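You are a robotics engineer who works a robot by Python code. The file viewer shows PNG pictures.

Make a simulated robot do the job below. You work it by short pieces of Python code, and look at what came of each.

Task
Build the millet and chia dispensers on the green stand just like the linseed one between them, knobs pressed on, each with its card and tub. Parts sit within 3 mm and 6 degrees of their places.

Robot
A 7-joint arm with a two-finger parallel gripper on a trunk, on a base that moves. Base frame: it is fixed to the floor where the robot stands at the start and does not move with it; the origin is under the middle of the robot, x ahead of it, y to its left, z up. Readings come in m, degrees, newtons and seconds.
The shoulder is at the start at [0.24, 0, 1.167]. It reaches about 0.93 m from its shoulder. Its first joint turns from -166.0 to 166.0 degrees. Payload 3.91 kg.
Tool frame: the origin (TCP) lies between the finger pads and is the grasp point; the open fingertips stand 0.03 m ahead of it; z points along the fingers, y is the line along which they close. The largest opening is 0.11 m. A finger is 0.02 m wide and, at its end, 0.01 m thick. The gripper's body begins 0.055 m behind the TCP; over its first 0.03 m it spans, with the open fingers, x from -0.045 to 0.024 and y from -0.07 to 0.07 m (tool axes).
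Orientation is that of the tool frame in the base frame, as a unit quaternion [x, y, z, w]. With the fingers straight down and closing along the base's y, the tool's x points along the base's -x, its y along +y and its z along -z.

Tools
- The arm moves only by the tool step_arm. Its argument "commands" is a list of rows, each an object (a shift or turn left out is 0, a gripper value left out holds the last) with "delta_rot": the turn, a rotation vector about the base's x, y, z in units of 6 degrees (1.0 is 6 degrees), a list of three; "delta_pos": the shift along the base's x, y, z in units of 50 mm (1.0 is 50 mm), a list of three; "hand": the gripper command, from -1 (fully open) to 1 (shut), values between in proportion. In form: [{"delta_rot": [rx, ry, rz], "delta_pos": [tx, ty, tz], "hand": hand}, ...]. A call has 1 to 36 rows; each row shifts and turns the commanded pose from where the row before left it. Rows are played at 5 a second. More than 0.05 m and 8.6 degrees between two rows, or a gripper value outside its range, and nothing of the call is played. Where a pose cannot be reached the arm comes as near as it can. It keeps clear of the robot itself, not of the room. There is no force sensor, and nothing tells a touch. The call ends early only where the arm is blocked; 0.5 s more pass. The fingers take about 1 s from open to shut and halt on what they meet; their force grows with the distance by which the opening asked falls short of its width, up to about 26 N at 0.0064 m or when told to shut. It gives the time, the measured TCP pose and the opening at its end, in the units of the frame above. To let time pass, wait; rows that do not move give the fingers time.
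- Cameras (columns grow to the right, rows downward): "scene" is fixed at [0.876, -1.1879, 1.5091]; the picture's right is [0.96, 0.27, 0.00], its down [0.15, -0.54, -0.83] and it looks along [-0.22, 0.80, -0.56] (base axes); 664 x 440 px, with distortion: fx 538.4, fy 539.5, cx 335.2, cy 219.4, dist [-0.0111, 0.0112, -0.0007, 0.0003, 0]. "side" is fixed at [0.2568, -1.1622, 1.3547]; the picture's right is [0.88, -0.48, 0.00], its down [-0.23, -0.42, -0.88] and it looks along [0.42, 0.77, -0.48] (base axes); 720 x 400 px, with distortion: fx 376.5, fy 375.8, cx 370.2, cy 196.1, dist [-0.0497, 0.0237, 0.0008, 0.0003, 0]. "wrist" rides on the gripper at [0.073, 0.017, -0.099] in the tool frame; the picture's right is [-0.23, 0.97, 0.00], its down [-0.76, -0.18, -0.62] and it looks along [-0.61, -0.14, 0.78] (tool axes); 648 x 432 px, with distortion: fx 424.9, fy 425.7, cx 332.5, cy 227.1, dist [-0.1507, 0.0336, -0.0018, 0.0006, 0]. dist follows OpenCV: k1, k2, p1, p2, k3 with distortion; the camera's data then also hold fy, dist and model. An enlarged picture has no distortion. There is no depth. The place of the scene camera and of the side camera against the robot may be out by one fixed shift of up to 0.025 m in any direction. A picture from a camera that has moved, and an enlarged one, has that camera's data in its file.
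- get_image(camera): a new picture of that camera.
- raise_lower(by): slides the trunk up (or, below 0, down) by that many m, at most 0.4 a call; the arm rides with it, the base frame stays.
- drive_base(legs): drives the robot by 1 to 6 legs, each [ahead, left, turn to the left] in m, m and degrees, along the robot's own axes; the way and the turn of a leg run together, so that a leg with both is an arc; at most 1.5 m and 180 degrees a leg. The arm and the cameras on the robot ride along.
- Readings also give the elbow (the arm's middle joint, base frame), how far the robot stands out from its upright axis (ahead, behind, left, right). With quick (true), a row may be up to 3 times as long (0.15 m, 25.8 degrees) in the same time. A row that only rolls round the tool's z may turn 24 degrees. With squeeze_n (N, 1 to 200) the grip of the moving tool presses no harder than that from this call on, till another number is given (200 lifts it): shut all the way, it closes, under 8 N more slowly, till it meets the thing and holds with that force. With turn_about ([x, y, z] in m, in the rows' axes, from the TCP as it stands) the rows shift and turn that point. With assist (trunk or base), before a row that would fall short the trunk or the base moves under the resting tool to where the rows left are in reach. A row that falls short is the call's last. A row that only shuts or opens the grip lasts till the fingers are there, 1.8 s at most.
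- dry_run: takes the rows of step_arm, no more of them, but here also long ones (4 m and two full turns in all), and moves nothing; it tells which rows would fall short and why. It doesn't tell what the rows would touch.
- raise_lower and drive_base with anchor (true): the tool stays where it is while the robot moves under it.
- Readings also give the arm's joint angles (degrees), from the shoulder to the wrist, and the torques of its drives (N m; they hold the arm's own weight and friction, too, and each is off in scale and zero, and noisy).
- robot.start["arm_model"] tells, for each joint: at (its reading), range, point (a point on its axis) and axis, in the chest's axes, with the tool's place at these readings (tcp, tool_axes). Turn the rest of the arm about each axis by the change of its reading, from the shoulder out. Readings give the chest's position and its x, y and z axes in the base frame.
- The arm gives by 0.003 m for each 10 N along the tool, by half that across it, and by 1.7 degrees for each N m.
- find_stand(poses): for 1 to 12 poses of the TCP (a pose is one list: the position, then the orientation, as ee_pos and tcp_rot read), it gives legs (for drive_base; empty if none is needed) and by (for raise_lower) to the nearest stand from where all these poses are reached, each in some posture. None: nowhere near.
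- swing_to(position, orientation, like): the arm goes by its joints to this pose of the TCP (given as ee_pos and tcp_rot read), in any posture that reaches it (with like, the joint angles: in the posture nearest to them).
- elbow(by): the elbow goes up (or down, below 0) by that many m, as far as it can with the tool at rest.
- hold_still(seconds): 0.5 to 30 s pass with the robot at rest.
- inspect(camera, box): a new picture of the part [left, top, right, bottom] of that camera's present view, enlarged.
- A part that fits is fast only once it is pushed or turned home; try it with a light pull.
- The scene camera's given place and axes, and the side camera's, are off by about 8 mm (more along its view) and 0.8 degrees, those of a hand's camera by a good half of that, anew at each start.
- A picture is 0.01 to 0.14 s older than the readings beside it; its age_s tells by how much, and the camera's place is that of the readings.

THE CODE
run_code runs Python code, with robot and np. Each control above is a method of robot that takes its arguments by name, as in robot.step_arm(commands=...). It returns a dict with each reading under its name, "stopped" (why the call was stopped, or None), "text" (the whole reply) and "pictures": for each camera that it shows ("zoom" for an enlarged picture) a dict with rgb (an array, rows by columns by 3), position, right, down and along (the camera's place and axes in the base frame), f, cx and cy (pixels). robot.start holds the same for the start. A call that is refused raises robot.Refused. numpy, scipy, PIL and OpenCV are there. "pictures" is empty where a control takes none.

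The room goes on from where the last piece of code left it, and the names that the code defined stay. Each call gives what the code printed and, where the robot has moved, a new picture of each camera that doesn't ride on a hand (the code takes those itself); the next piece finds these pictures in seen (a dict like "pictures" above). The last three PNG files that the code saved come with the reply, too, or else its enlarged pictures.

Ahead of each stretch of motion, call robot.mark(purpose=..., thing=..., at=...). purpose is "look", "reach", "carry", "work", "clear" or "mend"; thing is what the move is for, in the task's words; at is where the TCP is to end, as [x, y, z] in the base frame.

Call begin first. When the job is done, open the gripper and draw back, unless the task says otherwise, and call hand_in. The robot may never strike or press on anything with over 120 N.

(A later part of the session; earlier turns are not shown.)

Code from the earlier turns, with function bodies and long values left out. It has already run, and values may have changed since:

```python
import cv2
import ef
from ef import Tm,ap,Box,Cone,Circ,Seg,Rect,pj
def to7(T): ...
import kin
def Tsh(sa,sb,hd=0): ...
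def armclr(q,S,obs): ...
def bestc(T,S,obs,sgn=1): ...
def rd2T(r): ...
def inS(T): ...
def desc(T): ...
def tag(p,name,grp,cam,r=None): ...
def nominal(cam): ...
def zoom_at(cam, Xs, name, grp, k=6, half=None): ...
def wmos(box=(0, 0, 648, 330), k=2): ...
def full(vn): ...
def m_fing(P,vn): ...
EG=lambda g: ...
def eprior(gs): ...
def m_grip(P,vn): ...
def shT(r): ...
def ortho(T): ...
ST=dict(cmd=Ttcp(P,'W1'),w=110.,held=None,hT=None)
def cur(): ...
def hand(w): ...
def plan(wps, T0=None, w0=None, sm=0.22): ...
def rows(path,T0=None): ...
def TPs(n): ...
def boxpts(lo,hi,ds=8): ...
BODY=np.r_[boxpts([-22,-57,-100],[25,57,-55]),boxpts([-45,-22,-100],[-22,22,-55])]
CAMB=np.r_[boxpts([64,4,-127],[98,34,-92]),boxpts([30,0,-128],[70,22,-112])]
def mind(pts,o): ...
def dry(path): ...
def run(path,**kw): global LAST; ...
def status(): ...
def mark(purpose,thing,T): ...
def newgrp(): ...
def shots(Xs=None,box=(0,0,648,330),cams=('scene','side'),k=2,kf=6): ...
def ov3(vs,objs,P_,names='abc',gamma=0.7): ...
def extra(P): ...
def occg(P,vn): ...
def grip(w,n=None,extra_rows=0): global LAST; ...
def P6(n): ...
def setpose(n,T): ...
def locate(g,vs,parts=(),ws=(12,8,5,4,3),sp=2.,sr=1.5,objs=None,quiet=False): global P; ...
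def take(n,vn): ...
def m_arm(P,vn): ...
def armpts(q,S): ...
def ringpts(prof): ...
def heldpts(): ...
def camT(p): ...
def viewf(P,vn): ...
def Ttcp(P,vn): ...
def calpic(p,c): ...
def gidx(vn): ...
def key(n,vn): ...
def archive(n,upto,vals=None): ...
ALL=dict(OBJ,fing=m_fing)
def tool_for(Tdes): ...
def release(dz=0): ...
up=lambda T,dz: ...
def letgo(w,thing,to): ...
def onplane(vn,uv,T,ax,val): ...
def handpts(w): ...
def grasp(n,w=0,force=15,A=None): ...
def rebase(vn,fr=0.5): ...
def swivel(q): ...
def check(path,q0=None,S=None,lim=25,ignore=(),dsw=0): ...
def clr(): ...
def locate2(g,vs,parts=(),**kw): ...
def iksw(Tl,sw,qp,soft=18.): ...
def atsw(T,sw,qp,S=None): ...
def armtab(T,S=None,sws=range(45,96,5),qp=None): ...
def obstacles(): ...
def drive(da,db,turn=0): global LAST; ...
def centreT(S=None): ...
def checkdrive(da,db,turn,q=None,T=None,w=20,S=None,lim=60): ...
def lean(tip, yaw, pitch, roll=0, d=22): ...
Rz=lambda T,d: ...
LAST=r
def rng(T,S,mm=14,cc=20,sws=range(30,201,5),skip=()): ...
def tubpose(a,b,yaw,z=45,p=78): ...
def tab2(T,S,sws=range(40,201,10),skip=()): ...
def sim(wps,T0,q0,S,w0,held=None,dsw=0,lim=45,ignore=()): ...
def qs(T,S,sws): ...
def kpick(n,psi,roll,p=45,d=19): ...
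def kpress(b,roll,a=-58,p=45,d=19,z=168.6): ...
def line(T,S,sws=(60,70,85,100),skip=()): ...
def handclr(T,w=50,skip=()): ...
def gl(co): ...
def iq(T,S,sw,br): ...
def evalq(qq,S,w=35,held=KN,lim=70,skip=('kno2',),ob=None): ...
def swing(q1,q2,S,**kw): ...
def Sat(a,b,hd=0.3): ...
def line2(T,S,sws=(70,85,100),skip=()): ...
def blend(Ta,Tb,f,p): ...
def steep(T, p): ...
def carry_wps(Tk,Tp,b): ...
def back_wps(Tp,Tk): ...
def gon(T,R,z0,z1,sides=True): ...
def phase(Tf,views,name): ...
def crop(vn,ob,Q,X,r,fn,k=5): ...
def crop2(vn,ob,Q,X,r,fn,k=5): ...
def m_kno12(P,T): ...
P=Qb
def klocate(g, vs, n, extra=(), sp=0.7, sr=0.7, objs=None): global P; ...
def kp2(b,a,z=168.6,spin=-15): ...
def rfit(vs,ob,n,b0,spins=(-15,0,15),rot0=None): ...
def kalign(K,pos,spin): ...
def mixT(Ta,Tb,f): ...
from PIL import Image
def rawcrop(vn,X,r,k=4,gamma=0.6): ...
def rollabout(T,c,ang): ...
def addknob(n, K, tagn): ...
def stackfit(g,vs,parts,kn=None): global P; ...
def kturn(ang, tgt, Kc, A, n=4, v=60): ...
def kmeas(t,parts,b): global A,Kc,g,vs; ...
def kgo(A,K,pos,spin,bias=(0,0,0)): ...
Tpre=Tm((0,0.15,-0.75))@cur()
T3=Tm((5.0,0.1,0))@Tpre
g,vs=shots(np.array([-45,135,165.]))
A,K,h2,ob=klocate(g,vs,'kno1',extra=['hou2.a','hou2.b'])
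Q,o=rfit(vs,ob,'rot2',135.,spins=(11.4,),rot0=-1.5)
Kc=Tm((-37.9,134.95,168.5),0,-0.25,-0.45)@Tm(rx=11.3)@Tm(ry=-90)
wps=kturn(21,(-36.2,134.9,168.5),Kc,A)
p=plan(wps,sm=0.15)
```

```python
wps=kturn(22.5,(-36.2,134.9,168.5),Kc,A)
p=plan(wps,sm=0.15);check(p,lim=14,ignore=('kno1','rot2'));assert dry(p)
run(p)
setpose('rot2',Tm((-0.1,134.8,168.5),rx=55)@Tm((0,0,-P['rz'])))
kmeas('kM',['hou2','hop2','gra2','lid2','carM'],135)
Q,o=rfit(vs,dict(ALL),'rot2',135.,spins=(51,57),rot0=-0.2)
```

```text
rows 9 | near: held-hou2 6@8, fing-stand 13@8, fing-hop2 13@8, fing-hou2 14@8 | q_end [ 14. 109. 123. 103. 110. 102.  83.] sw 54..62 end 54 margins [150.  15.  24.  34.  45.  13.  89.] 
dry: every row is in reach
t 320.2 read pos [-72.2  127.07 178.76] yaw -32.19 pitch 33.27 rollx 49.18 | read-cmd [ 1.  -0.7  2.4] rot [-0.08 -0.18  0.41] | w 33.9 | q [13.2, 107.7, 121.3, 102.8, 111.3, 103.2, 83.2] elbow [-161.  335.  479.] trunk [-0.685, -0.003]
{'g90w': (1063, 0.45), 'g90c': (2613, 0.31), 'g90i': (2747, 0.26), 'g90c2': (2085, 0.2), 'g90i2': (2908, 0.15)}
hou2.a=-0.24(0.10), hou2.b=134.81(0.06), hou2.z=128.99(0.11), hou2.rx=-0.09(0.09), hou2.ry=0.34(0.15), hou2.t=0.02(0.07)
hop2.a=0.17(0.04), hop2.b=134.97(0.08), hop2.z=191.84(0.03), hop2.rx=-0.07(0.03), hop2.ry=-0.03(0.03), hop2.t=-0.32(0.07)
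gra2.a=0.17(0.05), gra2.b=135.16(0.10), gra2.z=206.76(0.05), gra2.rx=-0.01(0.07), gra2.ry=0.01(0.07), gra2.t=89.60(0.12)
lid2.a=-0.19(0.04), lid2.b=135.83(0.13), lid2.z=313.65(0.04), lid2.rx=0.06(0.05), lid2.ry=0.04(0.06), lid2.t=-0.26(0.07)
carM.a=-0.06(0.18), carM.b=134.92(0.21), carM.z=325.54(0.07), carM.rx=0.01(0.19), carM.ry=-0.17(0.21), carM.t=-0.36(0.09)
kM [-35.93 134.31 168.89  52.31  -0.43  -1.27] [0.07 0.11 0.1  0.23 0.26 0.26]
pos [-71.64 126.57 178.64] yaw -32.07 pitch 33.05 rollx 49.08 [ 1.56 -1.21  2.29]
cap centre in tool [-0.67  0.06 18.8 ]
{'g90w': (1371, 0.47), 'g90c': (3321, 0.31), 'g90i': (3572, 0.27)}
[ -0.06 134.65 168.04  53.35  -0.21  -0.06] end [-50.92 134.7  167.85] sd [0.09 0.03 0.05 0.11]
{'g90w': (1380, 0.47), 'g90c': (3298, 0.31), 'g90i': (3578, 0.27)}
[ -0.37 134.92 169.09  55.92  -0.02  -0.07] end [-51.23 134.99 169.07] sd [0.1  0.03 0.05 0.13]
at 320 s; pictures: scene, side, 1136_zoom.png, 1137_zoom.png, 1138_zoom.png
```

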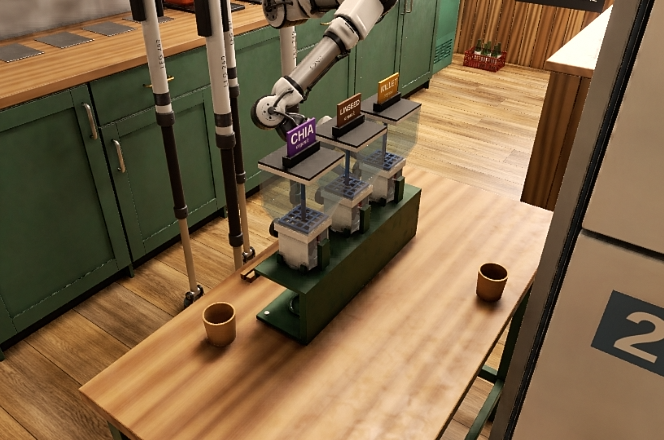

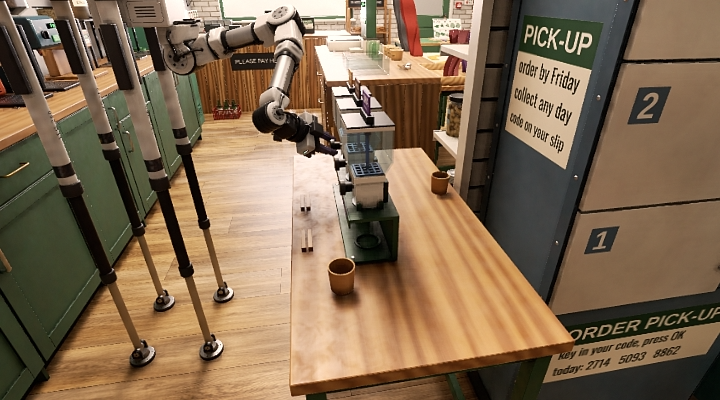

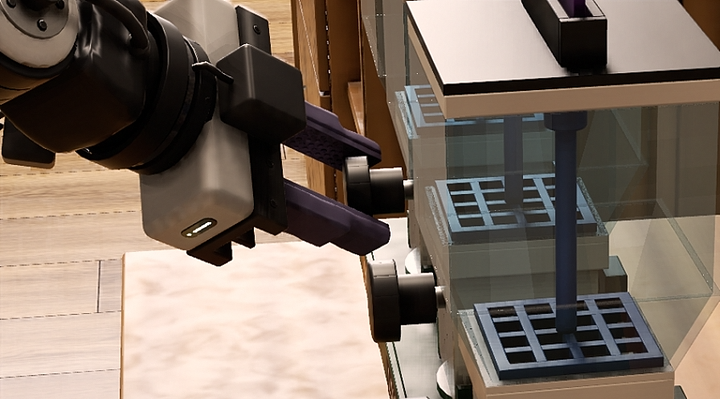

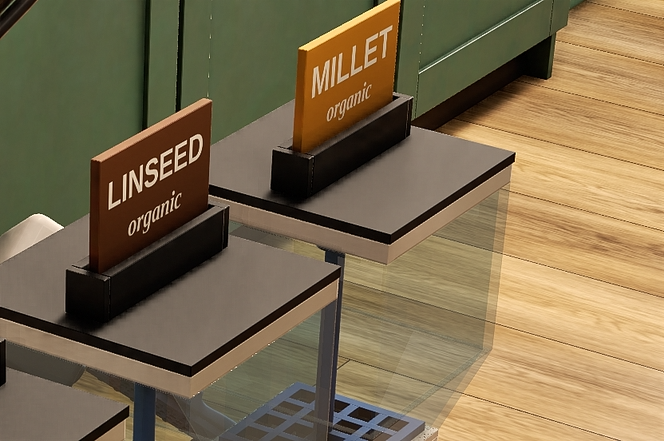

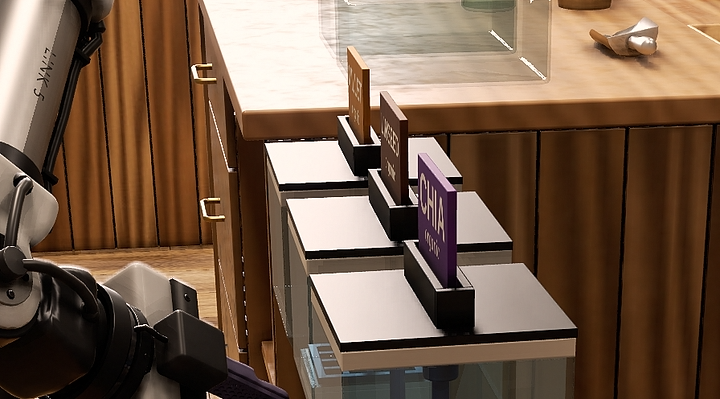

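```python
letgo(48,'millet knob',Tm((-50,0,4))@cur())
P['kMs']=55
setpose('rot2',Tm((-0.1,134.8,168.4),rx=56.25)@Tm((0,0,-P['rz'])))
kmeas('kM',['hou2','hop2','gra2','lid2','carM'],135)
Q,o=rfit(vs,dict(ALL),'rot2',135.,spins=(53,59),rot0=-0.1)
setpose('kno1',Kc)
crop2(vs[0],o,Q,[-26,135,168.6],200,'a.png',k=2)
print({k:round(float(v),1) for k,v in P.items() if k.startswith('t') and '@' not in k})
```

```text
t 321.0 read pos [-72.9  127.57 177.96] yaw -32.76 pitch 33.29 rollx 49.47 | read-cmd [ 0.3 -0.2  1.6] rot [ 0.11 -0.32  0.  ] | w 48.1 | q [13.3, 107.6, 121.5, 102.8, 111.5, 103.2, 83.3] elbow [-162.  339.  479.] trunk [-0.685, -0.003]
{'g91w': (1194, 0.48), 'g91c': (2621, 0.3), 'g91i': (2783, 0.25), 'g91c2': (2108, 0.2), 'g91i2': (2928, 0.15)}
hou2.a=-0.24(0.10), hou2.b=135.06(0.06), hou2.z=128.45(0.14), hou2.rx=-0.03(0.10), hou2.ry=0.26(0.14), hou2.t=-0.07(0.06)
hop2.a=0.12(0.05), hop2.b=135.12(0.11), hop2.z=191.77(0.04), hop2.rx=-0.09(0.04), hop2.ry=-0.03(0.03), hop2.t=-0.35(0.07)
gra2.a=0.13(0.05), gra2.b=135.16(0.11), gra2.z=206.77(0.05), gra2.rx=0.05(0.07), gra2.ry=0.02(0.08), gra2.t=89.56(0.12)
lid2.a=-0.18(0.04), lid2.b=135.84(0.13), lid2.z=313.66(0.04), lid2.rx=0.05(0.05), lid2.ry=0.05(0.06), lid2.t=-0.26(0.07)
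carM.a=-0.04(0.17), carM.b=134.87(0.21), carM.z=325.54(0.07), carM.rx=0.00(0.18), carM.ry=-0.16(0.21), carM.t=-0.36(0.09)
kM [-36.09 134.46 168.81  56.04  -0.13  -1.46] [0.06 0.11 0.09 0.26 0.23 0.25]
pos [-72.06 126.78 177.22] yaw -32.18 pitch 33.12 rollx 49.31 [ 1.13 -1.01  0.87]
{'g91w': (1550, 0.41), 'g91c': (3329, 0.29), 'g91i': (3623, 0.26)}
[ -0.18 134.7  168.35  55.97   0.05  -0.42] end [-51.04 135.07 168.39] sd [0.09 0.03 0.03 0.09]
{'g91w': (1550, 0.41), 'g91c': (3329, 0.29), 'g91i': (3623, 0.26)}
[ -0.17 134.7  168.35  55.96   0.05  -0.41] end [-51.03 135.07 168.39] sd [0.09 0.03 0.03 0.09]
{'tt': 8.2, 'tR': 28.9, 'tr': 24.6, 'tZ': 57.8, 'tRi': 25.8, 'tub1.a': -79.4, 'tub1.b': -279.2, 'tub1.t': 0.0, 'tub1.z': 0.0, 'tub1.rx': 0.0, 'tub1.ry': 0.0, 'tub2.a': 273.2, 'tub2.b': 113.3, 'tub2.t': 0.0, 'tub2.z': 0.0, 'tub2.rx': 0.0, 'tub2.ry': 0.0}
at 321 s; pictures: scene, side, a.png
```

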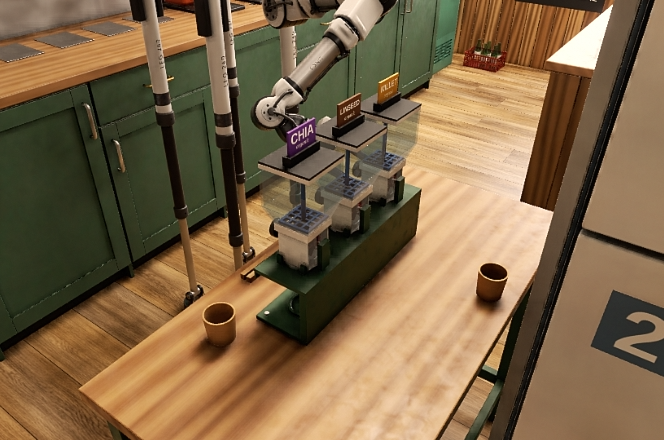

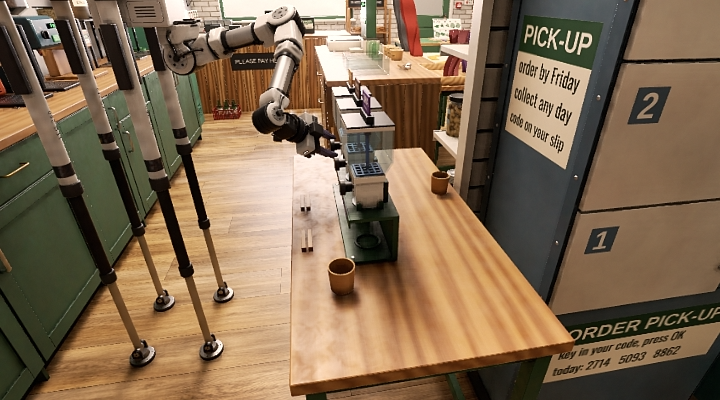

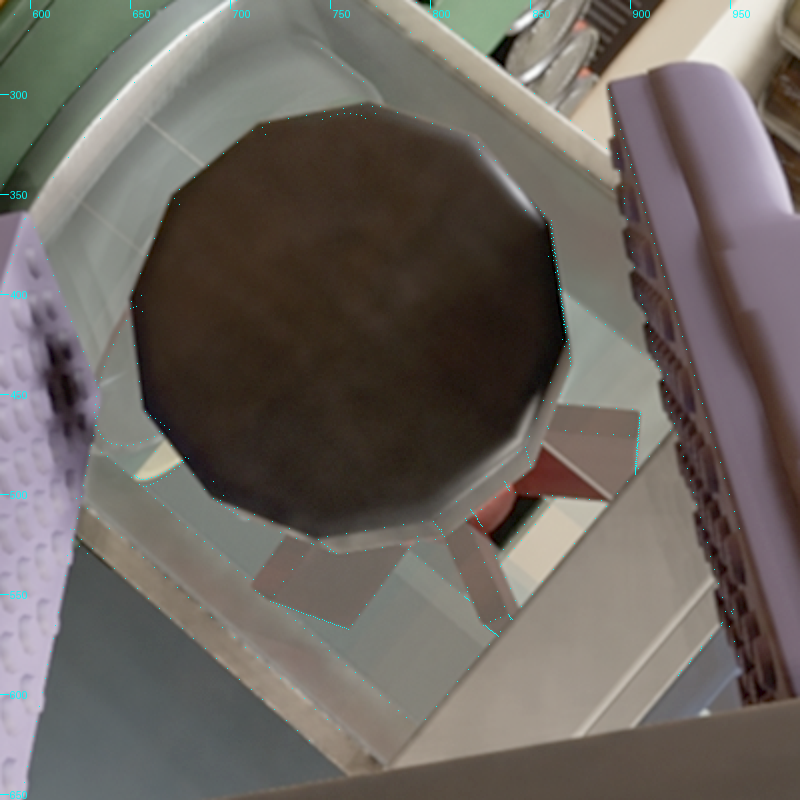

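```python
setpose('rot2',Tm((-0.2,134.7,168.4),rx=56)@Tm((0,0,-P['rz'])))
OB=obstacles();print(list(OB.keys()))
print('S now',np.round(inS(shT(LAST)),3))
for z in(35,40):
  for p_ in(78,84,90):
    for yaw in(-45,-55,-70,-90):
        print(z,p_,yaw,'pick',handclr(tubpose(273.2,113.3,yaw,z,p_),72,skip=('tub2',)),'| place',handclr(tubpose(0,135,yaw,z+9.6,p_),64),'| up',handclr(tubpose(0,135,yaw,z+9.6+8,p_),60))
print(np.round(BODY.min(0)),np.round(BODY.max(0)),np.round(CAMB.min(0)),np.round(CAMB.max(0)))
```

```text
['table', 'shelf', 'locker', 'stand', 'posts', 'pegs', 'lin', 'holders', 'fun1', 'fun2', 'hou1', 'hou2', 'hop1', 'hop2', 'gra1', 'gra2', 'lid1', 'lid2', 'tub1', 'tub2', 'kno1', 'kno2', 'rot1', 'rot2', 'carM', 'carC']
S now [[   1.      -0.005   -0.    -494.869]
 [   0.005    1.      -0.     445.131]
 [   0.       0.       1.     388.767]
 [   0.       0.       0.       1.   ]]
35 78 -45 pick body 7(table) cam 92(table) fing 23(table) | place body 6(stand) cam 18(stand) fing 8(stand) | up body 5(stand) cam 22(stand) fing 9(stand)
35 78 -55 pick body 7(table) cam 92(table) fing 23(shelf) | place body 6(stand) cam 7(stand) fing 5(stand) | up body 5(stand) cam 14(stand) fing 6(stand)
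35 78 -70 pick body 7(table) cam 92(table) fing 23(shelf) | place body 6(stand) cam 9(stand) fing 2(stand) | up body 5(stand) cam 15(stand) fing 4(stand)
35 78 -90 pick body 7(table) cam 65(shelf) fing 13(shelf) | place body -3(stand) cam 22(stand) fing -2(stand) | up body -3(stand) cam 25(stand) fing 0(stand)
35 84 -45 pick body -2(table) cam 79(table) fing 24(table) | place body -2(stand) cam 22(stand) fing 9(stand) | up body 6(stand) cam 23(stand) fing 10(stand)
35 84 -55 pick body -2(table) cam 79(table) fing 23(shelf) | place body -2(stand) cam 12(stand) fing 5(stand) | up body 6(stand) cam 13(stand) fing 7(stand)
35 84 -70 pick body -2(table) cam 79(table) fing 23(shelf) | place body -2(stand) cam 15(stand) fing 3(stand) | up body 6(stand) cam 16(stand) fing 5(stand)
35 84 -90 pick body -2(table) cam 65(shelf) fing 13(shelf) | place body -3(stand) cam 29(stand) fing -2(stand) | up body -3(stand) cam 30(stand) fing 0(stand)
35 90 -45 pick body -10(table) cam 65(table) fing 23(table) | place body -3(stand) cam 28(stand) fing 9(stand) | up body -2(stand) cam 28(stand) fing 11(stand)
35 90 -55 pick body -10(table) cam 65(table) fing 23(table) | place body -3(stand) cam 20(stand) fing 6(stand) | up body -2(stand) cam 20(stand) fing 7(stand)
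35 90 -70 pick body -10(table) cam 65(table) fing 23(table) | place body -3(stand) cam 23(stand) fing 3(stand) | up body -2(stand) cam 23(stand) fing 5(stand)
35 90 -90 pick body -10(table) cam 65(shelf) fing 13(shelf) | place body -0(table) cam 37(stand) fing -2(stand) | up body 0(stand) cam 37(stand) fing 0(stand)
40 78 -45 pick body 12(table) cam 97(table) fing 24(shelf) | place body 8(stand) cam 20(stand) fing 8(stand) | up body 1(stand) cam 25(stand) fing 9(stand)
40 78 -55 pick body 12(table) cam 97(table) fing 23(shelf) | place body 8(stand) cam 12(stand) fing 5(stand) | up body 1(stand) cam 19(stand) fing 6(stand)
40 78 -70 pick body 12(table) cam 97(table) fing 23(shelf) | place body 8(stand) cam 13(stand) fing 2(stand) | up body 1(stand) cam 20(stand) fing 4(stand)
40 78 -90 pick body 8(shelf) cam 65(shelf) fing 13(shelf) | place body -3(stand) cam 24(stand) fing -2(stand) | up body -3(stand) cam 28(stand) fing 0(stand)
40 84 -45 pick body 3(table) cam 84(table) fing 25(shelf) | place body 3(stand) cam 23(stand) fing 9(stand) | up body 10(stand) cam 24(stand) fing 10(stand)
40 84 -55 pick body 3(table) cam 84(table) fing 23(shelf) | place body 3(stand) cam 13(stand) fing 5(stand) | up body 10(stand) cam 15(stand) fing 7(stand)
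40 84 -70 pick body 3(table) cam 84(table) fing 23(shelf) | place body 3(stand) cam 16(stand) fing 3(stand) | up body 10(stand) cam 18(stand) fing 5(stand)
40 84 -90 pick body 3(table) cam 65(shelf) fing 13(shelf) | place body -3(stand) cam 30(stand) fing -2(stand) | up body -3(stand) cam 31(stand) fing 0(stand)
40 90 -45 pick body -5(table) cam 70(table) fing 25(shelf) | place body -5(stand) cam 28(stand) fing 9(stand) | up body 3(stand) cam 28(stand) fing 11(stand)
40 90 -55 pick body -5(table) cam 70(table) fing 23(shelf) | place body -5(stand) cam 20(stand) fing 6(stand) | up body 3(stand) cam 20(stand) fing 7(stand)
40 90 -70 pick body -5(table) cam 70(table) fing 23(shelf) | place body -5(stand) cam 23(stand) fing 3(stand) | up body 3(stand) cam 23(stand) fing 5(stand)
40 90 -90 pick body -5(table) cam 65(shelf) fing 13(shelf) | place body 0(stand) cam 37(stand) fing -2(stand) | up body 0(stand) cam 37(stand) fing 0(stand)
[ -45.  -57. -100.] [ 25.  57. -55.] [  30.    0. -128.] [ 98.  34. -92.]
at 321 s; pictures: none, as the robot has not moved
```

```python
def drawtool(vn,wn,fn,k=2,xs=(-45,25),ys=(-57,57),zs=(-55,-100)):
    v=viewf(P,vn);T=Ttcp(P,wn);im=cv2.resize((255*(v['rgb']/255.)**0.6).astype(np.uint8),None,fx=k,fy=k,interpolation=cv2.INTER_CUBIC)
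    def ln(a,b,c):
        u=ef.pj(v,np.array([ap(T,a),ap(T,b)]));u=(u+.5)*k-.5;cv2.line(im,tuple(np.round(u[0]).astype(int).tolist()),tuple(np.round(u[1]).astype(int).tolist()),c,1,cv2.LINE_AA)
    for z in range(-50,-211,-20):
        ln([-80,0,z],[110,0,z],(0,255,255))
    for x in(-60,-40,-20,0,20,40,60,80,100):
        ln([x,0,-50],[x,0,-210],(255,255,0) if x==0 else (0,255,255))
    Image.fromarray(im).save(fn)
drawtool('g76i','g76w','a.png')
drawtool('g84i','g84w','b.png')
drawtool('g89i','g89w','c.png')
```

```text
at 321 s; pictures: a.png, b.png, c.png
```

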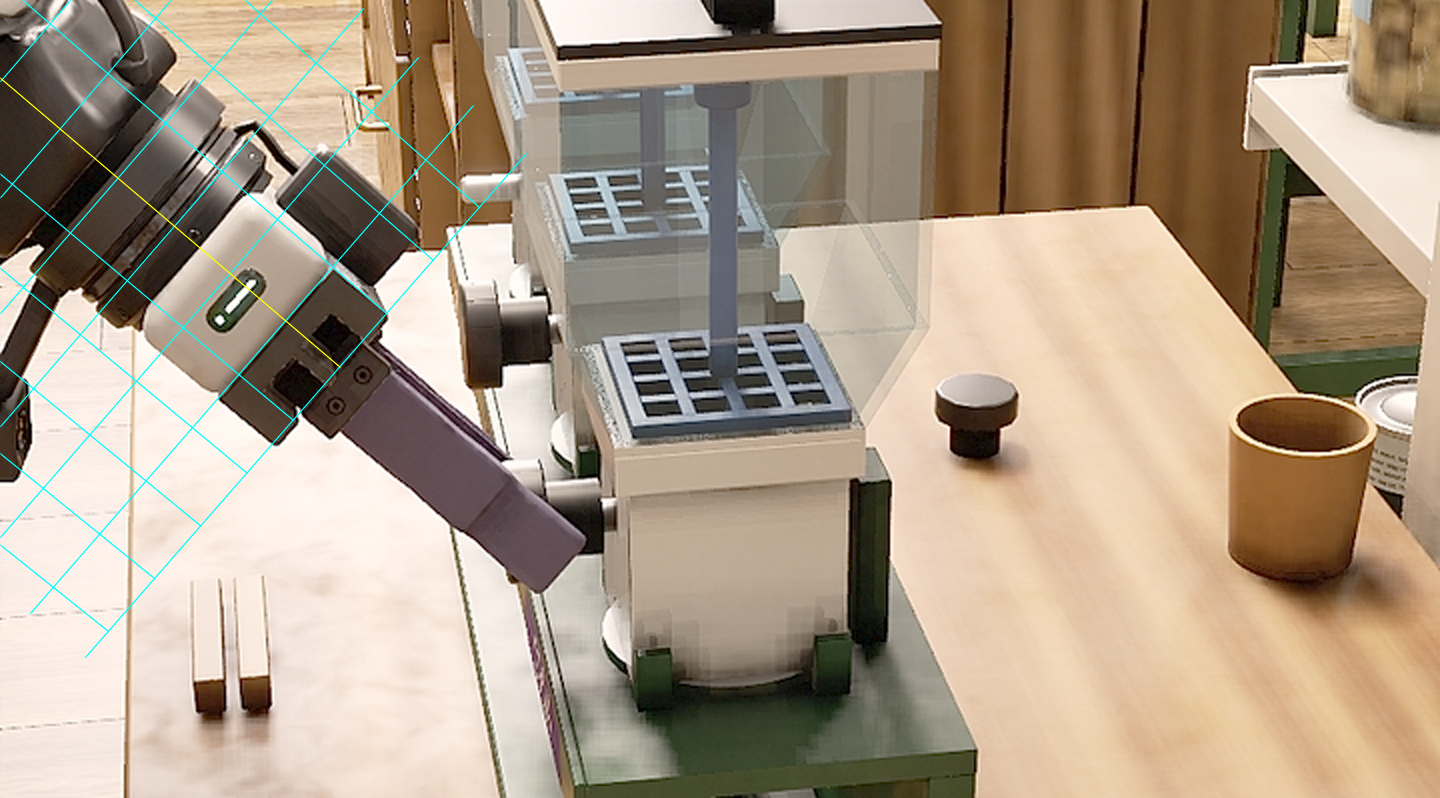

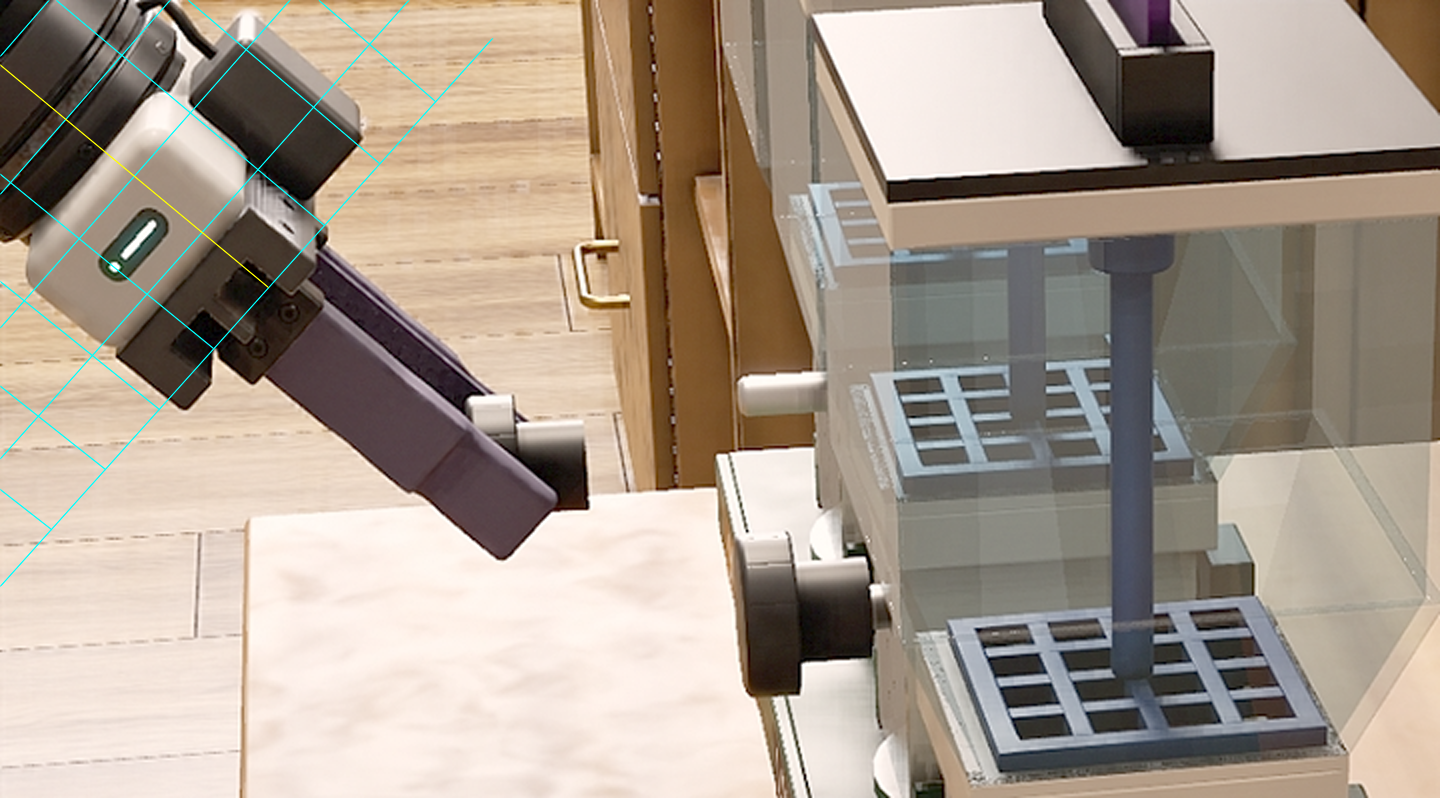

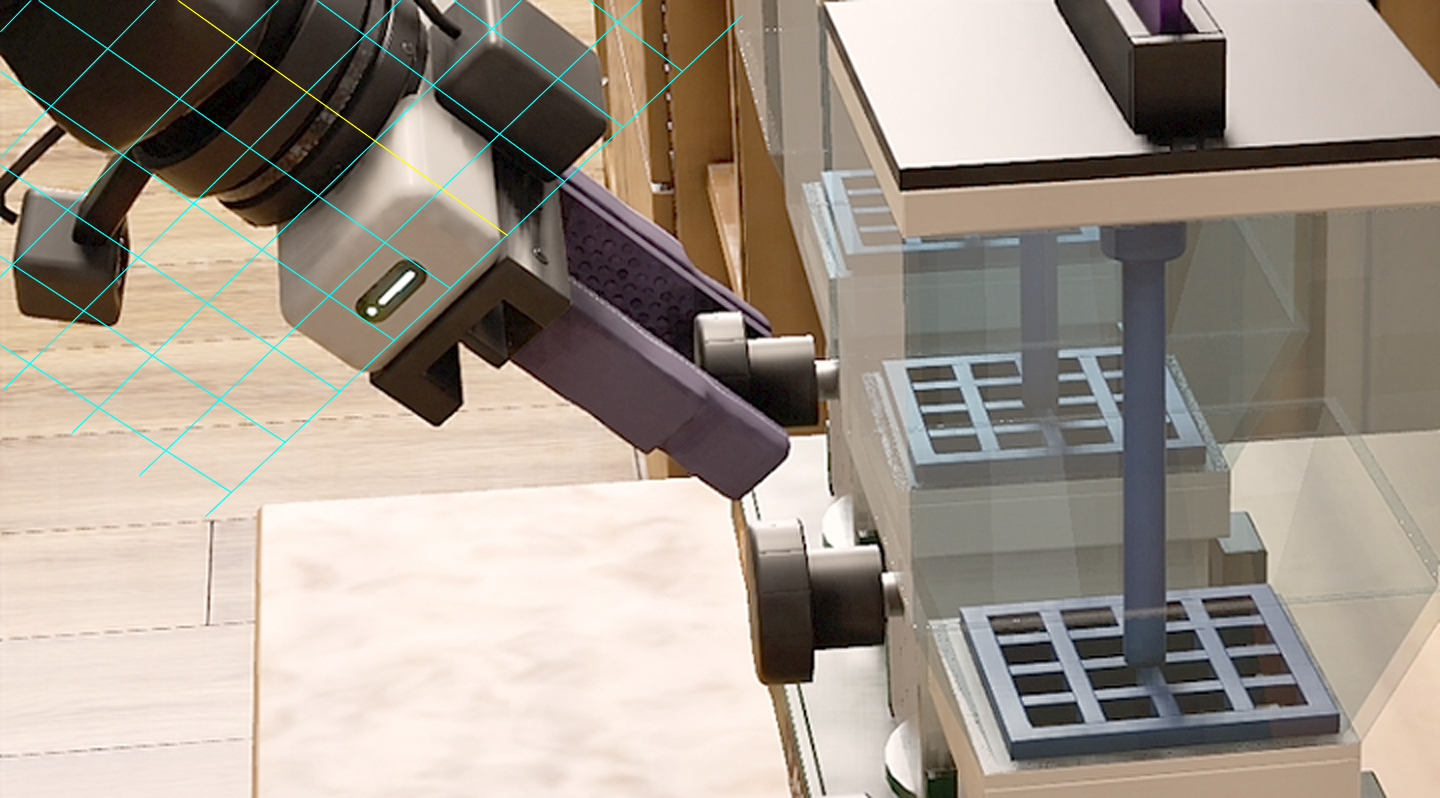

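```python
def Satz(a,b,hd=0.3,dz=0):
    S_=Tsh(a,b,hd);S_[2,3]=389+dz;return S_
OBs={k:v for k,v in OB.items() if k in('table','shelf','locker','stand','lin','hop1','hop2','lid1','lid2','carM','carC','kno1','kno2','holders')}
def qual(T,S,sws=(50,65,80,95),clear=True):
    Tl=np.linalg.inv(S)@T;res=[]
    for br in(0,1):
        ms=[];cs=[];qq=[]
        for sw in sws:
            ss=kin.ik(Tl,sw)
            if not ss: return None
            q=ss[br];m=kin.margin(q);m[3]=min(q[3]-25,m[3]);m[0]=min(m[0],q[0]+115);ms.append(m.min());qq.append(q)
            if clear:
                a=armpts(q,S);cs.append(min(mind(a,v) for v in OBs.values()))
        res.append((np.array(ms),np.array(cs),np.array(qq)))
    return res
def showq(T,S,sws=(50,65,80,95)):
    r=qual(T,S,sws)
    if r is None: return 'far'
    return ' || '.join('br%d m%s c%s q%s'%(i,np.round(m).astype(int).tolist(),np.round(c).astype(int).tolist(),np.round(q[1]).astype(int).tolist()) for i,(m,c,q) in enumerate(r))
for S_ in [(-495,445,0.3,0),(-495,445,0.3,-200),(-350,150,0.3,0),(-350,300,0.3,0),(-400,350,0.3,-150),(-495,300,0.3,-200),(-495,200,0.3,-200)]:
    S=Satz(*S_);print('==',S_)
    for yaw in(-70,-55,-40): print(' pick',yaw,showq(tubpose(273.2,113.3,yaw,38),S))
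    for yaw in(-55,-45,-30,-10): print(' place',yaw,showq(tubpose(0,135,yaw,47.6),S))
```

```text
== (-495, 445, 0.3, 0)
 pick -70 far
 pick -55 far
 pick -40 br0 m[-3, -8, -6, -7] c[22, 22, 22, 22] q[-1, 74, 122, 41, -104, 21, 180] || br1 m[12, 16, 16, 16] c[22, 22, 22, 22] q[-1, 74, 122, 41, 76, -21, 0]
 place -55 br0 m[5, 14, 21, 28] c[7, 7, 7, 7] q[-27, 85, 133, 106, -126, 40, -139] || br1 m[5, 14, 21, 28] c[7, 7, 7, 7] q[-27, 85, 133, 106, 54, -40, 41]
 place -45 br0 m[4, 13, 20, 22] c[11, 11, 11, 11] q[-23, 85, 134, 109, -140, 53, -130] || br1 m[4, 13, 20, 26] c[11, 11, 11, 11] q[-23, 85, 134, 109, 40, -53, 50]
 place -30 br0 m[3, 8, 12, 16] c[25, 25, 25, 25] q[-15, 85, 135, 110, -156, 72, -127] || br1 m[4, 12, 19, 25] c[25, 25, 25, 25] q[-15, 85, 135, 110, 24, -72, 53]
 place -10 br0 m[-10, -13, -3, 6] c[26, 26, 26, 26] q[-2, 85, 133, 106, -177, 93, -131] || br1 m[5, 14, 21, 28] c[26, 26, 26, 26] q[-2, 85, 133, 106, 3, -93, 49]
== (-495, 445, 0.3, -200)
 pick -70 br0 m[7, 7, 7, 7] c[28, 28, 28, 28] q[-4, 88, 116, 32, -20, 44, 99] || br1 m[7, 4, -15, 1] c[28, 28, 28, 28] q[-4, 88, 116, 32, 160, -44, -81]
 pick -55 br0 m[17, 31, 31, 31] c[28, 28, 28, 28] q[-12, 93, 116, 56, -44, 16, 120] || br1 m[17, 28, -10, 19] c[28, 28, 28, 28] q[-12, 93, 116, 56, 136, -16, -60]
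 pick -40 br0 m[11, 10, -14, 7] c[22, 22, 22, 22] q[-12, 95, 116, 67, -154, 14, -135] || br1 m[18, 29, 36, 42] c[22, 22, 22, 22] q[-12, 95, 116, 67, 26, -14, 45]
 place -55 br0 m[8, 9, -6, -8] c[7, 7, 7, 7] q[-36, 105, 115, 124, -155, 32, -125] || br1 m[8, 19, 23, 23] c[7, 7, 7, 7] q[-36, 105, 115, 124, 25, -32, 55]
 place -45 br0 m[2, -3, -9, -15] c[11, 11, 11, 11] q[-32, 105, 115, 127, -167, 46, -118] || br1 m[7, 19, 20, 20] c[11, 11, 11, 11] q[-32, 105, 115, 127, 13, -46, 62]
 place -30 br0 m[-16, -15, -14, -13] c[25, 25, 25, 25] q[-24, 105, 115, 128, -179, 68, -116] || br1 m[7, 19, 19, 19] c[25, 25, 25, 25] q[-24, 105, 115, 128, 1, -68, 64]
 place -10 br0 m[5, -2, -10, -14] c[26, 26, 26, 26] q[-11, 105, 115, 124, 166, 93, -120] || br1 m[8, 19, 20, 20] c[26, 26, 26, 26] q[-11, 105, 115, 124, -14, -93, 60]
== (-350, 150, 0.3, 0)
 pick -70 br0 m[10, 22, 34, 38] c[28, 28, 28, 28] q[-46, 78, 125, 63, -20, 52, 127] || br1 m[10, 4, -15, 2] c[28, 28, 28, 28] q[-46, 78, 125, 63, 160, -52, -53]
 pick -55 br0 m[8, 19, 30, 40] c[28, 28, 28, 28] q[-52, 81, 128, 79, -42, 34, 146] || br1 m[8, 19, 1, -4] c[28, 28, 28, 28] q[-52, 81, 128, 79, 138, -34, -34]
 pick -40 br0 m[-3, -2, -7, 21] c[22, 22, 22, 21] q[-53, 82, 130, 90, -87, 28, -174] || br1 m[7, 17, 26, 16] c[22, 22, 22, 21] q[-53, 82, 130, 90, 93, -28, 6]
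 place -55 br0 m[-2, 2, 11, 6] c[7, 7, 7, 7] q[-89, 85, 141, 123, -38, 26, 170] || br1 m[-1, 6, -14, 6] c[7, 7, 7, 7] q[-89, 85, 141, 123, 142, -26, -10]
 place -45 br0 m[-4, 2, -4, 3] c[11, 11, 11, 11] q[-90, 84, 145, 128, -69, 25, -160] || br1 m[-4, 2, 7, 3] c[11, 11, 11, 11] q[-90, 84, 145, 128, 111, -25, 20]
 place -30 br0 m[-9, -4, 0, 2] c[25, 25, 25, 25] q[-88, 83, 151, 134, -103, 40, -127] || br1 m[-9, -4, 0, 2] c[25, 25, 25, 25] q[-88, 83, 151, 134, 77, -40, 53]
 place -10 br0 m[-14, -10, -8, -7] c[26, 26, 26, 26] q[-69, 81, 157, 138, -123, 79, -118] || br1 m[-14, -10, -8, -7] c[26, 26, 26, 26] q[-69, 81, 157, 138, 57, -79, 62]
== (-350, 300, 0.3, 0)
 pick -70 br0 m[9, 21, 32, 43] c[28, 28, 28, 28] q[-34, 80, 126, 71, -36, 37, 138] || br1 m[9, 20, -3, -4] c[28, 28, 28, 28] q[-34, 80, 126, 71, 144, -37, -42]
 pick -55 br0 m[-5, -3, 7, 38] c[28, 28, 28, 28] q[-37, 81, 129, 84, -77, 27, 175] || br1 m[8, 18, 28, -2] c[28, 28, 28, 28] q[-37, 81, 129, 84, 103, -27, -5]
 pick -40 br0 m[7, 17, 26, 34] c[22, 22, 22, 22] q[-35, 83, 130, 92, -122, 35, -147] || br1 m[7, 17, 26, 34] c[22, 22, 22, 22] q[-35, 83, 130, 92, 58, -35, 33]
 place -55 br0 m[-5, 1, 5, 8] c[7, 7, 7, 7] q[-59, 84, 146, 130, -104, 39, -132] || br1 m[-5, 1, 5, 8] c[7, 7, 7, 7] q[-59, 84, 146, 130, 76, -39, 48]
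 place -45 br0 m[-8, -3, 1, 3] c[11, 11, 11, 11] q[-54, 83, 150, 133, -117, 54, -123] || br1 m[-8, -3, 1, 3] c[11, 11, 11, 11] q[-54, 83, 150, 133, 63, -54, 57]
 place -30 br0 m[-11, -6, -3, -1] c[25, 25, 25, 25] q[-38, 82, 153, 135, -132, 83, -121] || br1 m[-11, -6, -3, -1] c[25, 25, 25, 25] q[-38, 82, 153, 135, 48, -83, 59]
 place -10 br0 m[-10, -4, 0, 2] c[15, 26, 26, 26] q[-13, 83, 151, 134, -161, 116, -136] || br1 m[-9, -4, 0, 2] c[15, 26, 26, 26] q[-13, 83, 151, 134, 19, -116, 44]
== (-400, 350, 0.3, -150)
 pick -70 br0 m[16, 28, 40, 48] c[28, 28, 28, 28] q[-30, 93, 119, 74, -33, 31, 122] || br1 m[16, 17, -10, 6] c[28, 28, 28, 28] q[-30, 93, 119, 74, 147, -31, -58]
 pick -55 br0 m[4, 4, 22, 49] c[28, 28, 28, 28] q[-33, 95, 119, 87, -83, 17, 168] || br1 m[16, 28, 39, 36] c[28, 28, 28, 28] q[-33, 95, 119, 87, 97, -17, -12]
 pick -40 br0 m[16, 17, 5, -15] c[22, 22, 22, 22] q[-31, 96, 119, 95, -147, 26, -135] || br1 m[16, 28, 38, 48] c[22, 22, 22, 22] q[-31, 96, 119, 95, 33, -26, 45]
 place -55 br0 m[7, 7, 7, -8] c[7, 7, 7, 7] q[-53, 101, 125, 140, -136, 37, -126] || br1 m[7, 7, 7, 7] c[7, 7, 7, 7] q[-53, 101, 125, 140, 44, -37, 54]
 place -45 br0 m[3, 3, 3, 1] c[11, 11, 11, 11] q[-47, 101, 127, 144, -148, 53, -119] || br1 m[3, 3, 3, 3] c[11, 11, 11, 11] q[-47, 101, 127, 144, 32, -53, 61]
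 place -30 br0 m[1, 1, 1, 1] c[25, 25, 25, 25] q[-35, 101, 128, 146, -160, 79, -118] || br1 m[1, 1, 1, 1] c[25, 25, 25, 25] q[-35, 101, 128, 146, 20, -79, 62]
 place -10 br0 m[-5, -14, -9, 0] c[26, 26, 26, 26] q[-17, 101, 127, 143, 178, 108, -128] || br1 m[4, 4, 4, 4] c[26, 26, 26, 26] q[-17, 101, 127, 143, -2, -108, 52]
== (-495, 300, 0.3, -200)
 pick -70 br0 m[15, 15, 15, 15] c[28, 28, 28, 28] q[-19, 90, 116, 40, -18, 51, 101] || br1 m[15, 2, -16, 2] c[28, 28, 28, 28] q[-19, 90, 116, 40, 162, -51, -79]
 pick -55 br0 m[17, 29, 37, 38] c[28, 28, 28, 28] q[-28, 95, 116, 63, -34, 25, 114] || br1 m[17, 18, -12, 11] c[28, 28, 28, 28] q[-28, 95, 116, 63, 146, -25, -66]
 pick -40 br0 m[-3, 0, 15, 45] c[22, 22, 22, 22] q[-30, 97, 116, 76, -112, 11, -172] || br1 m[18, 27, 36, 10] c[22, 22, 22, 22] q[-30, 97, 116, 76, 68, -11, 8]
 place -55 br0 m[7, 19, 12, 19] c[7, 7, 7, 7] q[-59, 105, 115, 128, -120, 19, -151] || br1 m[7, 19, 19, 19] c[7, 7, 7, 7] q[-59, 105, 115, 128, 60, -19, 29]
 place -45 br0 m[7, 14, -1, -7] c[11, 11, 11, 11] q[-58, 105, 115, 133, -148, 31, -127] || br1 m[7, 14, 14, 14] c[11, 11, 11, 11] q[-58, 105, 115, 133, 32, -31, 53]
 place -30 br0 m[2, -1, -7, -13] c[25, 25, 25, 25] q[-51, 106, 116, 138, -165, 54, -117] || br1 m[6, 9, 9, 9] c[25, 25, 25, 25] q[-51, 106, 116, 138, 15, -54, 63]
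 place -10 br0 m[-11, -14, -14, -10] c[26, 26, 26, 26] q[-37, 106, 116, 139, 178, 84, -118] || br1 m[6, 8, 8, 8] c[26, 26, 26, 26] q[-37, 106, 116, 139, -2, -84, 62]
== (-495, 200, 0.3, -200)
 pick -70 br0 m[7, 7, 7, 7] c[28, 28, 28, 28] q[-24, 89, 116, 32, -16, 63, 101] || br1 m[7, 0, -15, 1] c[28, 28, 28, 28] q[-24, 89, 116, 32, 164, -63, -79]
 pick -55 br0 m[17, 30, 36, 36] c[28, 28, 28, 28] q[-35, 94, 116, 61, -26, 34, 109] || br1 m[17, 10, -14, 7] c[28, 28, 28, 28] q[-35, 94, 116, 61, 154, -34, -71]
 pick -40 br0 m[18, 26, 36, 45] c[20, 21, 21, 21] q[-39, 97, 116, 76, -68, 13, 146] || br1 m[18, 27, 1, 37] c[20, 21, 21, 21] q[-39, 97, 116, 76, 112, -13, -34]
 place -55 br0 m[3, 12, 23, 23] c[7, 7, 7, 7] q[-73, 105, 115, 124, -66, 17, 160] || br1 m[8, 19, -3, 23] c[7, 7, 7, 7] q[-73, 105, 115, 124, 114, -17, -20]
 place -45 br0 m[7, 16, 15, 16] c[11, 11, 11, 11] q[-73, 105, 115, 131, -117, 19, -152] || br1 m[7, 16, 16, 16] c[11, 11, 11, 11] q[-73, 105, 115, 131, 63, -19, 28]
 place -30 br0 m[6, 9, -2, -13] c[25, 25, 25, 25] q[-70, 106, 116, 138, -153, 38, -122] || br1 m[6, 9, 9, 9] c[25, 25, 25, 25] q[-70, 106, 116, 138, 27, -38, 58]
 place -10 br0 m[-8, -8, -8, -9] c[26, 26, 26, 26] q[-58, 106, 117, 143, -172, 70, -117] || br1 m[4, 4, 4, 4] c[26, 26, 26, 26] q[-58, 106, 117, 143, 8, -70, 63]
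at 321 s; pictures: none, as the robot has not moved
```

```python
def showq1(T,S,sws=(50,65,80,95,110)):
    r=qual(T,S,sws)
    if r is None: return 'far'
    m,c,q=r[1]
    return 'm%s c%s q65 %s q95 %s'%(np.round(m).astype(int).tolist(),np.round(c).astype(int).tolist(),np.round(q[1]).astype(int).tolist(),np.round(q[3]).astype(int).tolist())
for dz in(0,-100):
    S=Satz(-495,445,0.3,dz);print('== dz',dz)
    for yaw in(-45,-35,-25,-15): 
        T=tubpose(273.2,113.3,yaw,38);print(' pick2',yaw,showq1(T,S),handclr(T,72,skip=('tub2','table')))
    for yaw in(-40,-30,-20):
        T=tubpose(0,135,yaw,47.6);print(' placeM',yaw,showq1(T,S),handclr(T,66))
    for yaw in(-70,-55,-45,-30): 
        T=tubpose(-79.4,-279.2,yaw,38);print(' pick1',yaw,showq1(T,S),handclr(T,72,skip=('tub1','table')))
    for yaw in(-45,-35,-25): 
        T=tubpose(0,-135,yaw,47.6);print(' placeC',yaw,showq1(T,S),handclr(T,66))
```

```text
== dz 0
 pick2 -45 m[11, 11, 11, 11, -14] c[28, 28, 28, 28, 28] q65 [-1, 73, 121, 36, 101, -22, -23] q95 [-4, 64, 94, 36, 145, -14, -39] body 73(shelf) cam 97(stand) fing 24(shelf)
 pick2 -35 m[11, 19, 19, 19, 19] c[3, 3, 3, 3, 3] q65 [-1, 75, 122, 44, 55, -23, 19] q95 [-5, 64, 96, 44, 66, -13, 37] body 81(stand) cam 87(stand) fing 29(shelf)
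 pick2 -25 m[11, 22, 22, 22, 22] c[-34, -33, -33, -33, -33] q65 [1, 75, 123, 47, 28, -31, 41] q95 [-3, 64, 97, 47, 36, -24, 63] body 79(stand) cam 78(stand) fing 35(shelf)
 pick2 -15 m[11, 21, 21, 21, 21] c[-48, -48, -47, -47, -46] q65 [5, 75, 123, 46, 12, -40, 51] q95 [1, 64, 96, 46, 25, -36, 69] body 81(stand) cam 74(stand) fing 41(shelf)
 placeM -40 m[4, 12, 19, 26, 31] c[15, 15, 15, 15, 15] q65 [-21, 85, 135, 110, 34, -59, 52] q95 [-36, 65, 121, 110, 36, -45, 77] body 9(stand) cam 24(stand) fing 9(stand)
 placeM -30 m[4, 12, 19, 25, 30] c[25, 25, 25, 25, 25] q65 [-15, 85, 135, 110, 24, -72, 53] q95 [-30, 66, 122, 110, 32, -60, 76] body 9(stand) cam 24(kno1) fing 14(stand)
 placeM -20 m[4, 12, 20, 26, 32] c[34, 34, 34, 34, 34] q65 [-8, 85, 135, 109, 14, -83, 51] q95 [-24, 65, 121, 109, 27, -75, 75] body 13(stand) cam 23(kno1) fing 20(stand)
 pick1 -70 m[11, 21, 21, 21, 21] c[17, 17, 17, 17, 17] q65 [35, 75, 123, 46, 48, -24, 25] q95 [31, 64, 96, 46, 56, -15, 46] body 18(stand) cam 60(kno2) fing 29(stand)
 pick1 -55 m[11, 23, 23, 23, 23] c[20, 20, 20, 20, 20] q65 [40, 75, 123, 48, 16, -37, 48] q95 [36, 64, 97, 48, 28, -33, 68] body 21(holders) cam 83(stand) fing 27(stand)
 pick1 -45 m[12, 18, 18, 18, 18] c[28, 28, 28, 28, 28] q65 [45, 75, 122, 43, 4, -45, 55] q95 [42, 64, 96, 43, 21, -43, 70] body 31(holders) cam 93(holders) fing 27(stand)
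 pick1 -30 m[-5, -5, -5, -5, -5] c[28, 28, 28, 28, 28] q65 [61, 70, 119, 20, -11, -49, 62] q95 [59, 65, 90, 20, 14, -49, 69] body 38(holders) cam 112(stand) fing 29(stand)
 placeC -45 m[9, 21, 32, 43, 49] c[8, 8, 8, 8, 8] q65 [18, 81, 126, 74, 16, -51, 51] q95 [10, 65, 104, 74, 24, -45, 74] body 5(stand) cam 19(stand) fing 7(stand)
 placeC -35 m[10, 21, 32, 43, 46] c[20, 20, 20, 20, 20] q65 [23, 80, 126, 71, 5, -60, 54] q95 [16, 65, 104, 71, 19, -56, 74] body 7(stand) cam 25(kno2) fing 12(stand)
 placeC -25 m[10, 22, 34, 41, 41] c[26, 26, 26, 26, 26] q65 [29, 80, 125, 66, -4, -68, 56] q95 [22, 65, 102, 66, 15, -67, 73] body 10(stand) cam 23(kno2) fing 17(stand)
== dz -100
 pick2 -45 m[14, 27, 31, 31, 19] c[28, 28, 28, 28, 28] q65 [-9, 85, 120, 56, 78, -15, -2] q95 [-13, 72, 94, 56, 118, -1, -15] body 73(shelf) cam 97(stand) fing 24(shelf)
 pick2 -35 m[14, 27, 36, 36, 36] c[3, 3, 3, 3, 3] q65 [-8, 86, 120, 61, 32, -22, 40] q95 [-13, 72, 95, 61, 16, -15, 84] body 81(stand) cam 87(stand) fing 29(shelf)
 pick2 -25 m[14, 27, 38, 38, 38] c[-32, -31, -31, -31, -32] q65 [-5, 87, 120, 63, 12, -33, 55] q95 [-10, 72, 96, 63, 12, -29, 85] body 79(stand) cam 78(stand) fing 35(shelf)
 pick2 -15 m[14, 27, 37, 37, 37] c[-47, -47, -48, -48, -47] q65 [-1, 87, 120, 62, 1, -44, 61] q95 [-6, 72, 95, 62, 10, -42, 84] body 81(stand) cam 74(stand) fing 41(shelf)
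 placeM -40 m[12, 21, 26, 26, 26] c[15, 15, 15, 15, 15] q65 [-25, 95, 126, 121, 23, -58, 57] q95 [-38, 73, 113, 121, 19, -48, 88] body 9(stand) cam 24(stand) fing 9(stand)
 placeM -30 m[11, 20, 26, 26, 26] c[25, 25, 25, 25, 25] q65 [-19, 95, 127, 121, 14, -71, 58] q95 [-32, 73, 113, 121, 18, -64, 85] body 9(stand) cam 24(kno1) fing 14(stand)
 placeM -20 m[12, 21, 27, 27, 27] c[34, 34, 34, 34, 34] q65 [-13, 95, 126, 120, 5, -83, 57] q95 [-25, 73, 112, 120, 16, -79, 83] body 13(stand) cam 23(kno1) fing 20(stand)
 pick1 -70 m[14, 27, 37, 37, 37] c[17, 17, 17, 17, 17] q65 [29, 87, 120, 62, 27, -24, 44] q95 [24, 72, 96, 62, 15, -18, 85] body 18(stand) cam 60(kno2) fing 29(stand)
 pick1 -55 m[14, 27, 39, 39, 39] c[20, 20, 20, 20, 20] q65 [34, 87, 120, 64, 4, -41, 60] q95 [29, 72, 96, 64, 11, -39, 84] body 21(holders) cam 83(stand) fing 27(stand)
 pick1 -45 m[14, 27, 35, 35, 35] c[28, 28, 28, 28, 28] q65 [39, 86, 120, 60, -5, -51, 63] q95 [34, 72, 95, 60, 9, -50, 83] body 31(holders) cam 93(holders) fing 27(stand)
 pick1 -30 m[14, 24, 24, 24, 24] c[28, 28, 28, 28, 28] q65 [48, 84, 120, 49, -16, -62, 67] q95 [45, 72, 93, 49, 5, -63, 81] body 38(holders) cam 112(stand) fing 29(stand)
 placeC -45 m[14, 26, 36, 47, 58] c[8, 8, 8, 8, 8] q65 [14, 91, 121, 85, 5, -52, 60] q95 [7, 72, 100, 85, 11, -49, 86] body 5(stand) cam 19(stand) fing 7(stand)
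 placeC -35 m[14, 26, 37, 47, 56] c[20, 20, 20, 20, 20] q65 [19, 91, 121, 83, -3, -62, 61] q95 [12, 72, 100, 83, 9, -61, 84] body 7(stand) cam 25(kno2) fing 12(stand)
 placeC -25 m[14, 26, 37, 43, 45] c[26, 26, 26, 26, 26] q65 [24, 90, 121, 78, -10, -71, 62] q95 [18, 72, 98, 78, 7, -72, 82] body 10(stand) cam 23(kno2) fing 17(stand)
at 321 s; pictures: none, as the robot has not moved
```

```python
S=inS(shT(LAST));Si=np.linalg.inv(S);q0=np.array(LAST['joint angles'],float)
def ikb(T,sw,br): return kin.ik(Si@T,sw)[br]
def fkS(q): return S@kin.fk(q)[0]
print(desc(fkS(q0)),desc(cur()),swivel(q0))
Tr=Tm((-55,0,6))@cur()
qr=ikb(Tr,58,0);print('retreat',np.round(qr))
for Tmid in [tubpose(-40,330,-20,170),tubpose(0,330,-25,150),tubpose(60,330,-30,130)]:
    qm=ikb(Tmid,70,1);print('mid',np.round(qm))
    for f in np.linspace(0,1,9):
        q=qr+f*(qm-qr);T=fkS(q);a=armpts(q,S);c,n=min((mind(a,v),k) for k,v in OB.items())
        print('  ',np.round(T[:3,3]),np.round(T[:3,2],2),'sw %.0f'%swivel(q),'arm %.0f %s'%(c,n),handclr(T,50))
```

```text
pos [-72.35 128.28 176.16] yaw -32.66 pitch 33.20 rollx 49.44 pos [-73.2  127.79 176.35] yaw -32.59 pitch 33.08 rollx 49.15 56.056566864816446
retreat [ 15. 108. 119. 109. 108. 108.  77.]
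mid [-53.  95. 129. 141.  26. -70.  65.]
   [-128.  128.  182.] [ 0.71  0.45 -0.55] sw 58 arm 120 hop2 body 86(hop2) cam 173(kno1) fing 36(kno1)
   [-160.  160.  100.] [ 0.38  0.36 -0.85] sw 59 arm 102 kno1 body 74(kno1) cam 165(kno1) fing 42(holders)
   [-215.  170.   55.] [ 0.    0.15 -0.99] sw 60 arm 103 hop2 body 91(holders) cam 173(table) fing 27(table)
   [-259.  155.   51.] [-0.28 -0.18 -0.94] sw 61 arm 105 hop2 body 84(holders) cam 178(table) fing 67(table)
   [-267.  129.   78.] [-0.35 -0.56 -0.75] sw 62 arm 117 hop2 body 95(holders) cam 185(kno1) fing 86(table)
   [-230.  119.  119.] [-0.15 -0.84 -0.52] sw 64 arm 123 kno1 body 97(kno1) cam 171(kno1) fing 99(holders)
   [-163.  146.  154.] [ 0.23 -0.92 -0.31] sw 66 arm 116 stand body 75(stand) cam 151(hop2) fing 58(kno1)
   [-95. 222. 173.] [ 0.64 -0.74 -0.21] sw 68 arm 125 stand body 100(stand) cam 130(hop2) fing 36(stand)
   [-58. 337. 174.] [ 0.92 -0.33 -0.21] sw 70 arm 160 table body 128(stand) cam 168(hop2) fing 91(stand)
mid [-55.  93. 128. 133.  30. -57.  63.]
   [-128.  128.  182.] [ 0.71  0.45 -0.55] sw 58 arm 120 hop2 body 86(hop2) cam 173(kno1) fing 36(kno1)
   [-151.  162.  104.] [ 0.4   0.38 -0.84] sw 59 arm 94 kno1 body 66(kno1) cam 157(kno1) fing 45(holders)
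   [-193.  175.   56.] [ 0.04  0.18 -0.98] sw 60 arm 92 hop2 body 86(holders) cam 162(table) fing 21(table)
   [-227.  164.   45.] [-0.23 -0.13 -0.96] sw 61 arm 87 hop2 body 75(holders) cam 163(holders) fing 32(table)
   [-232.  143.   62.] [-0.31 -0.49 -0.81] sw 63 arm 92 hop2 body 78(table) cam 156(kno1) fing 48(table)
   [-196.  133.   95.] [-0.15 -0.79 -0.6 ] sw 64 arm 94 stand body 71(kno1) cam 140(kno1) fing 63(holders)
   [-131.  158.  128.] [ 0.19 -0.9  -0.39] sw 66 arm 81 stand body 37(stand) cam 120(hop2) fing 33(kno1)
   [-62. 228. 149.] [ 0.59 -0.77 -0.25] sw 68 arm 99 stand body 80(stand) cam 107(hop2) fing 12(stand)
   [-18. 338. 154.] [ 0.89 -0.41 -0.21] sw 70 arm 140 table body 111(stand) cam 159(hop2) fing 86(stand)
mid [-53.  90. 126. 120.  36. -43.  58.]
   [-128.  128.  182.] [ 0.71  0.45 -0.55] sw 58 arm 120 hop2 body 86(hop2) cam 173(kno1) fing 36(kno1)
   [-139.  160.  108.] [ 0.42  0.39 -0.82] sw 59 arm 86 kno1 body 57(kno1) cam 149(kno1) fing 49(holders)
   [-167.  173.   60.] [ 0.09  0.22 -0.97] sw 61 arm 76 kno1 body 65(kno1) cam 143(kno1) fing 9(holders)
   [-188.  166.   41.] [-0.16 -0.07 -0.98] sw 62 arm 63 hop2 body 66(kno1) cam 133(kno1) fing 10(table)
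   [-184.  149.   48.] [-0.24 -0.42 -0.88] sw 63 arm 58 hop2 body 48(kno1) cam 115(kno1) fing 9(holders)
   [-146.  142.   72.] [-0.12 -0.71 -0.69] sw 65 arm 45 stand body 22(stand) cam 96(kno1) fing 23(holders)
   [-81. 166. 101.] [ 0.17 -0.86 -0.48] sw 66 arm 37 stand body 10(stand) cam 71(hop2) fing -4(stand)
   [-10. 232. 124.] [ 0.54 -0.78 -0.31] sw 68 arm 77 stand body 49(stand) cam 77(hop2) fing -4(stand)
   [ 43. 340. 134.] [ 0.85 -0.49 -0.21] sw 70 arm 120 table body 102(table) cam 161(hop2) fing 85(stand)
at 321 s; pictures: none, as the robot has not moved
```

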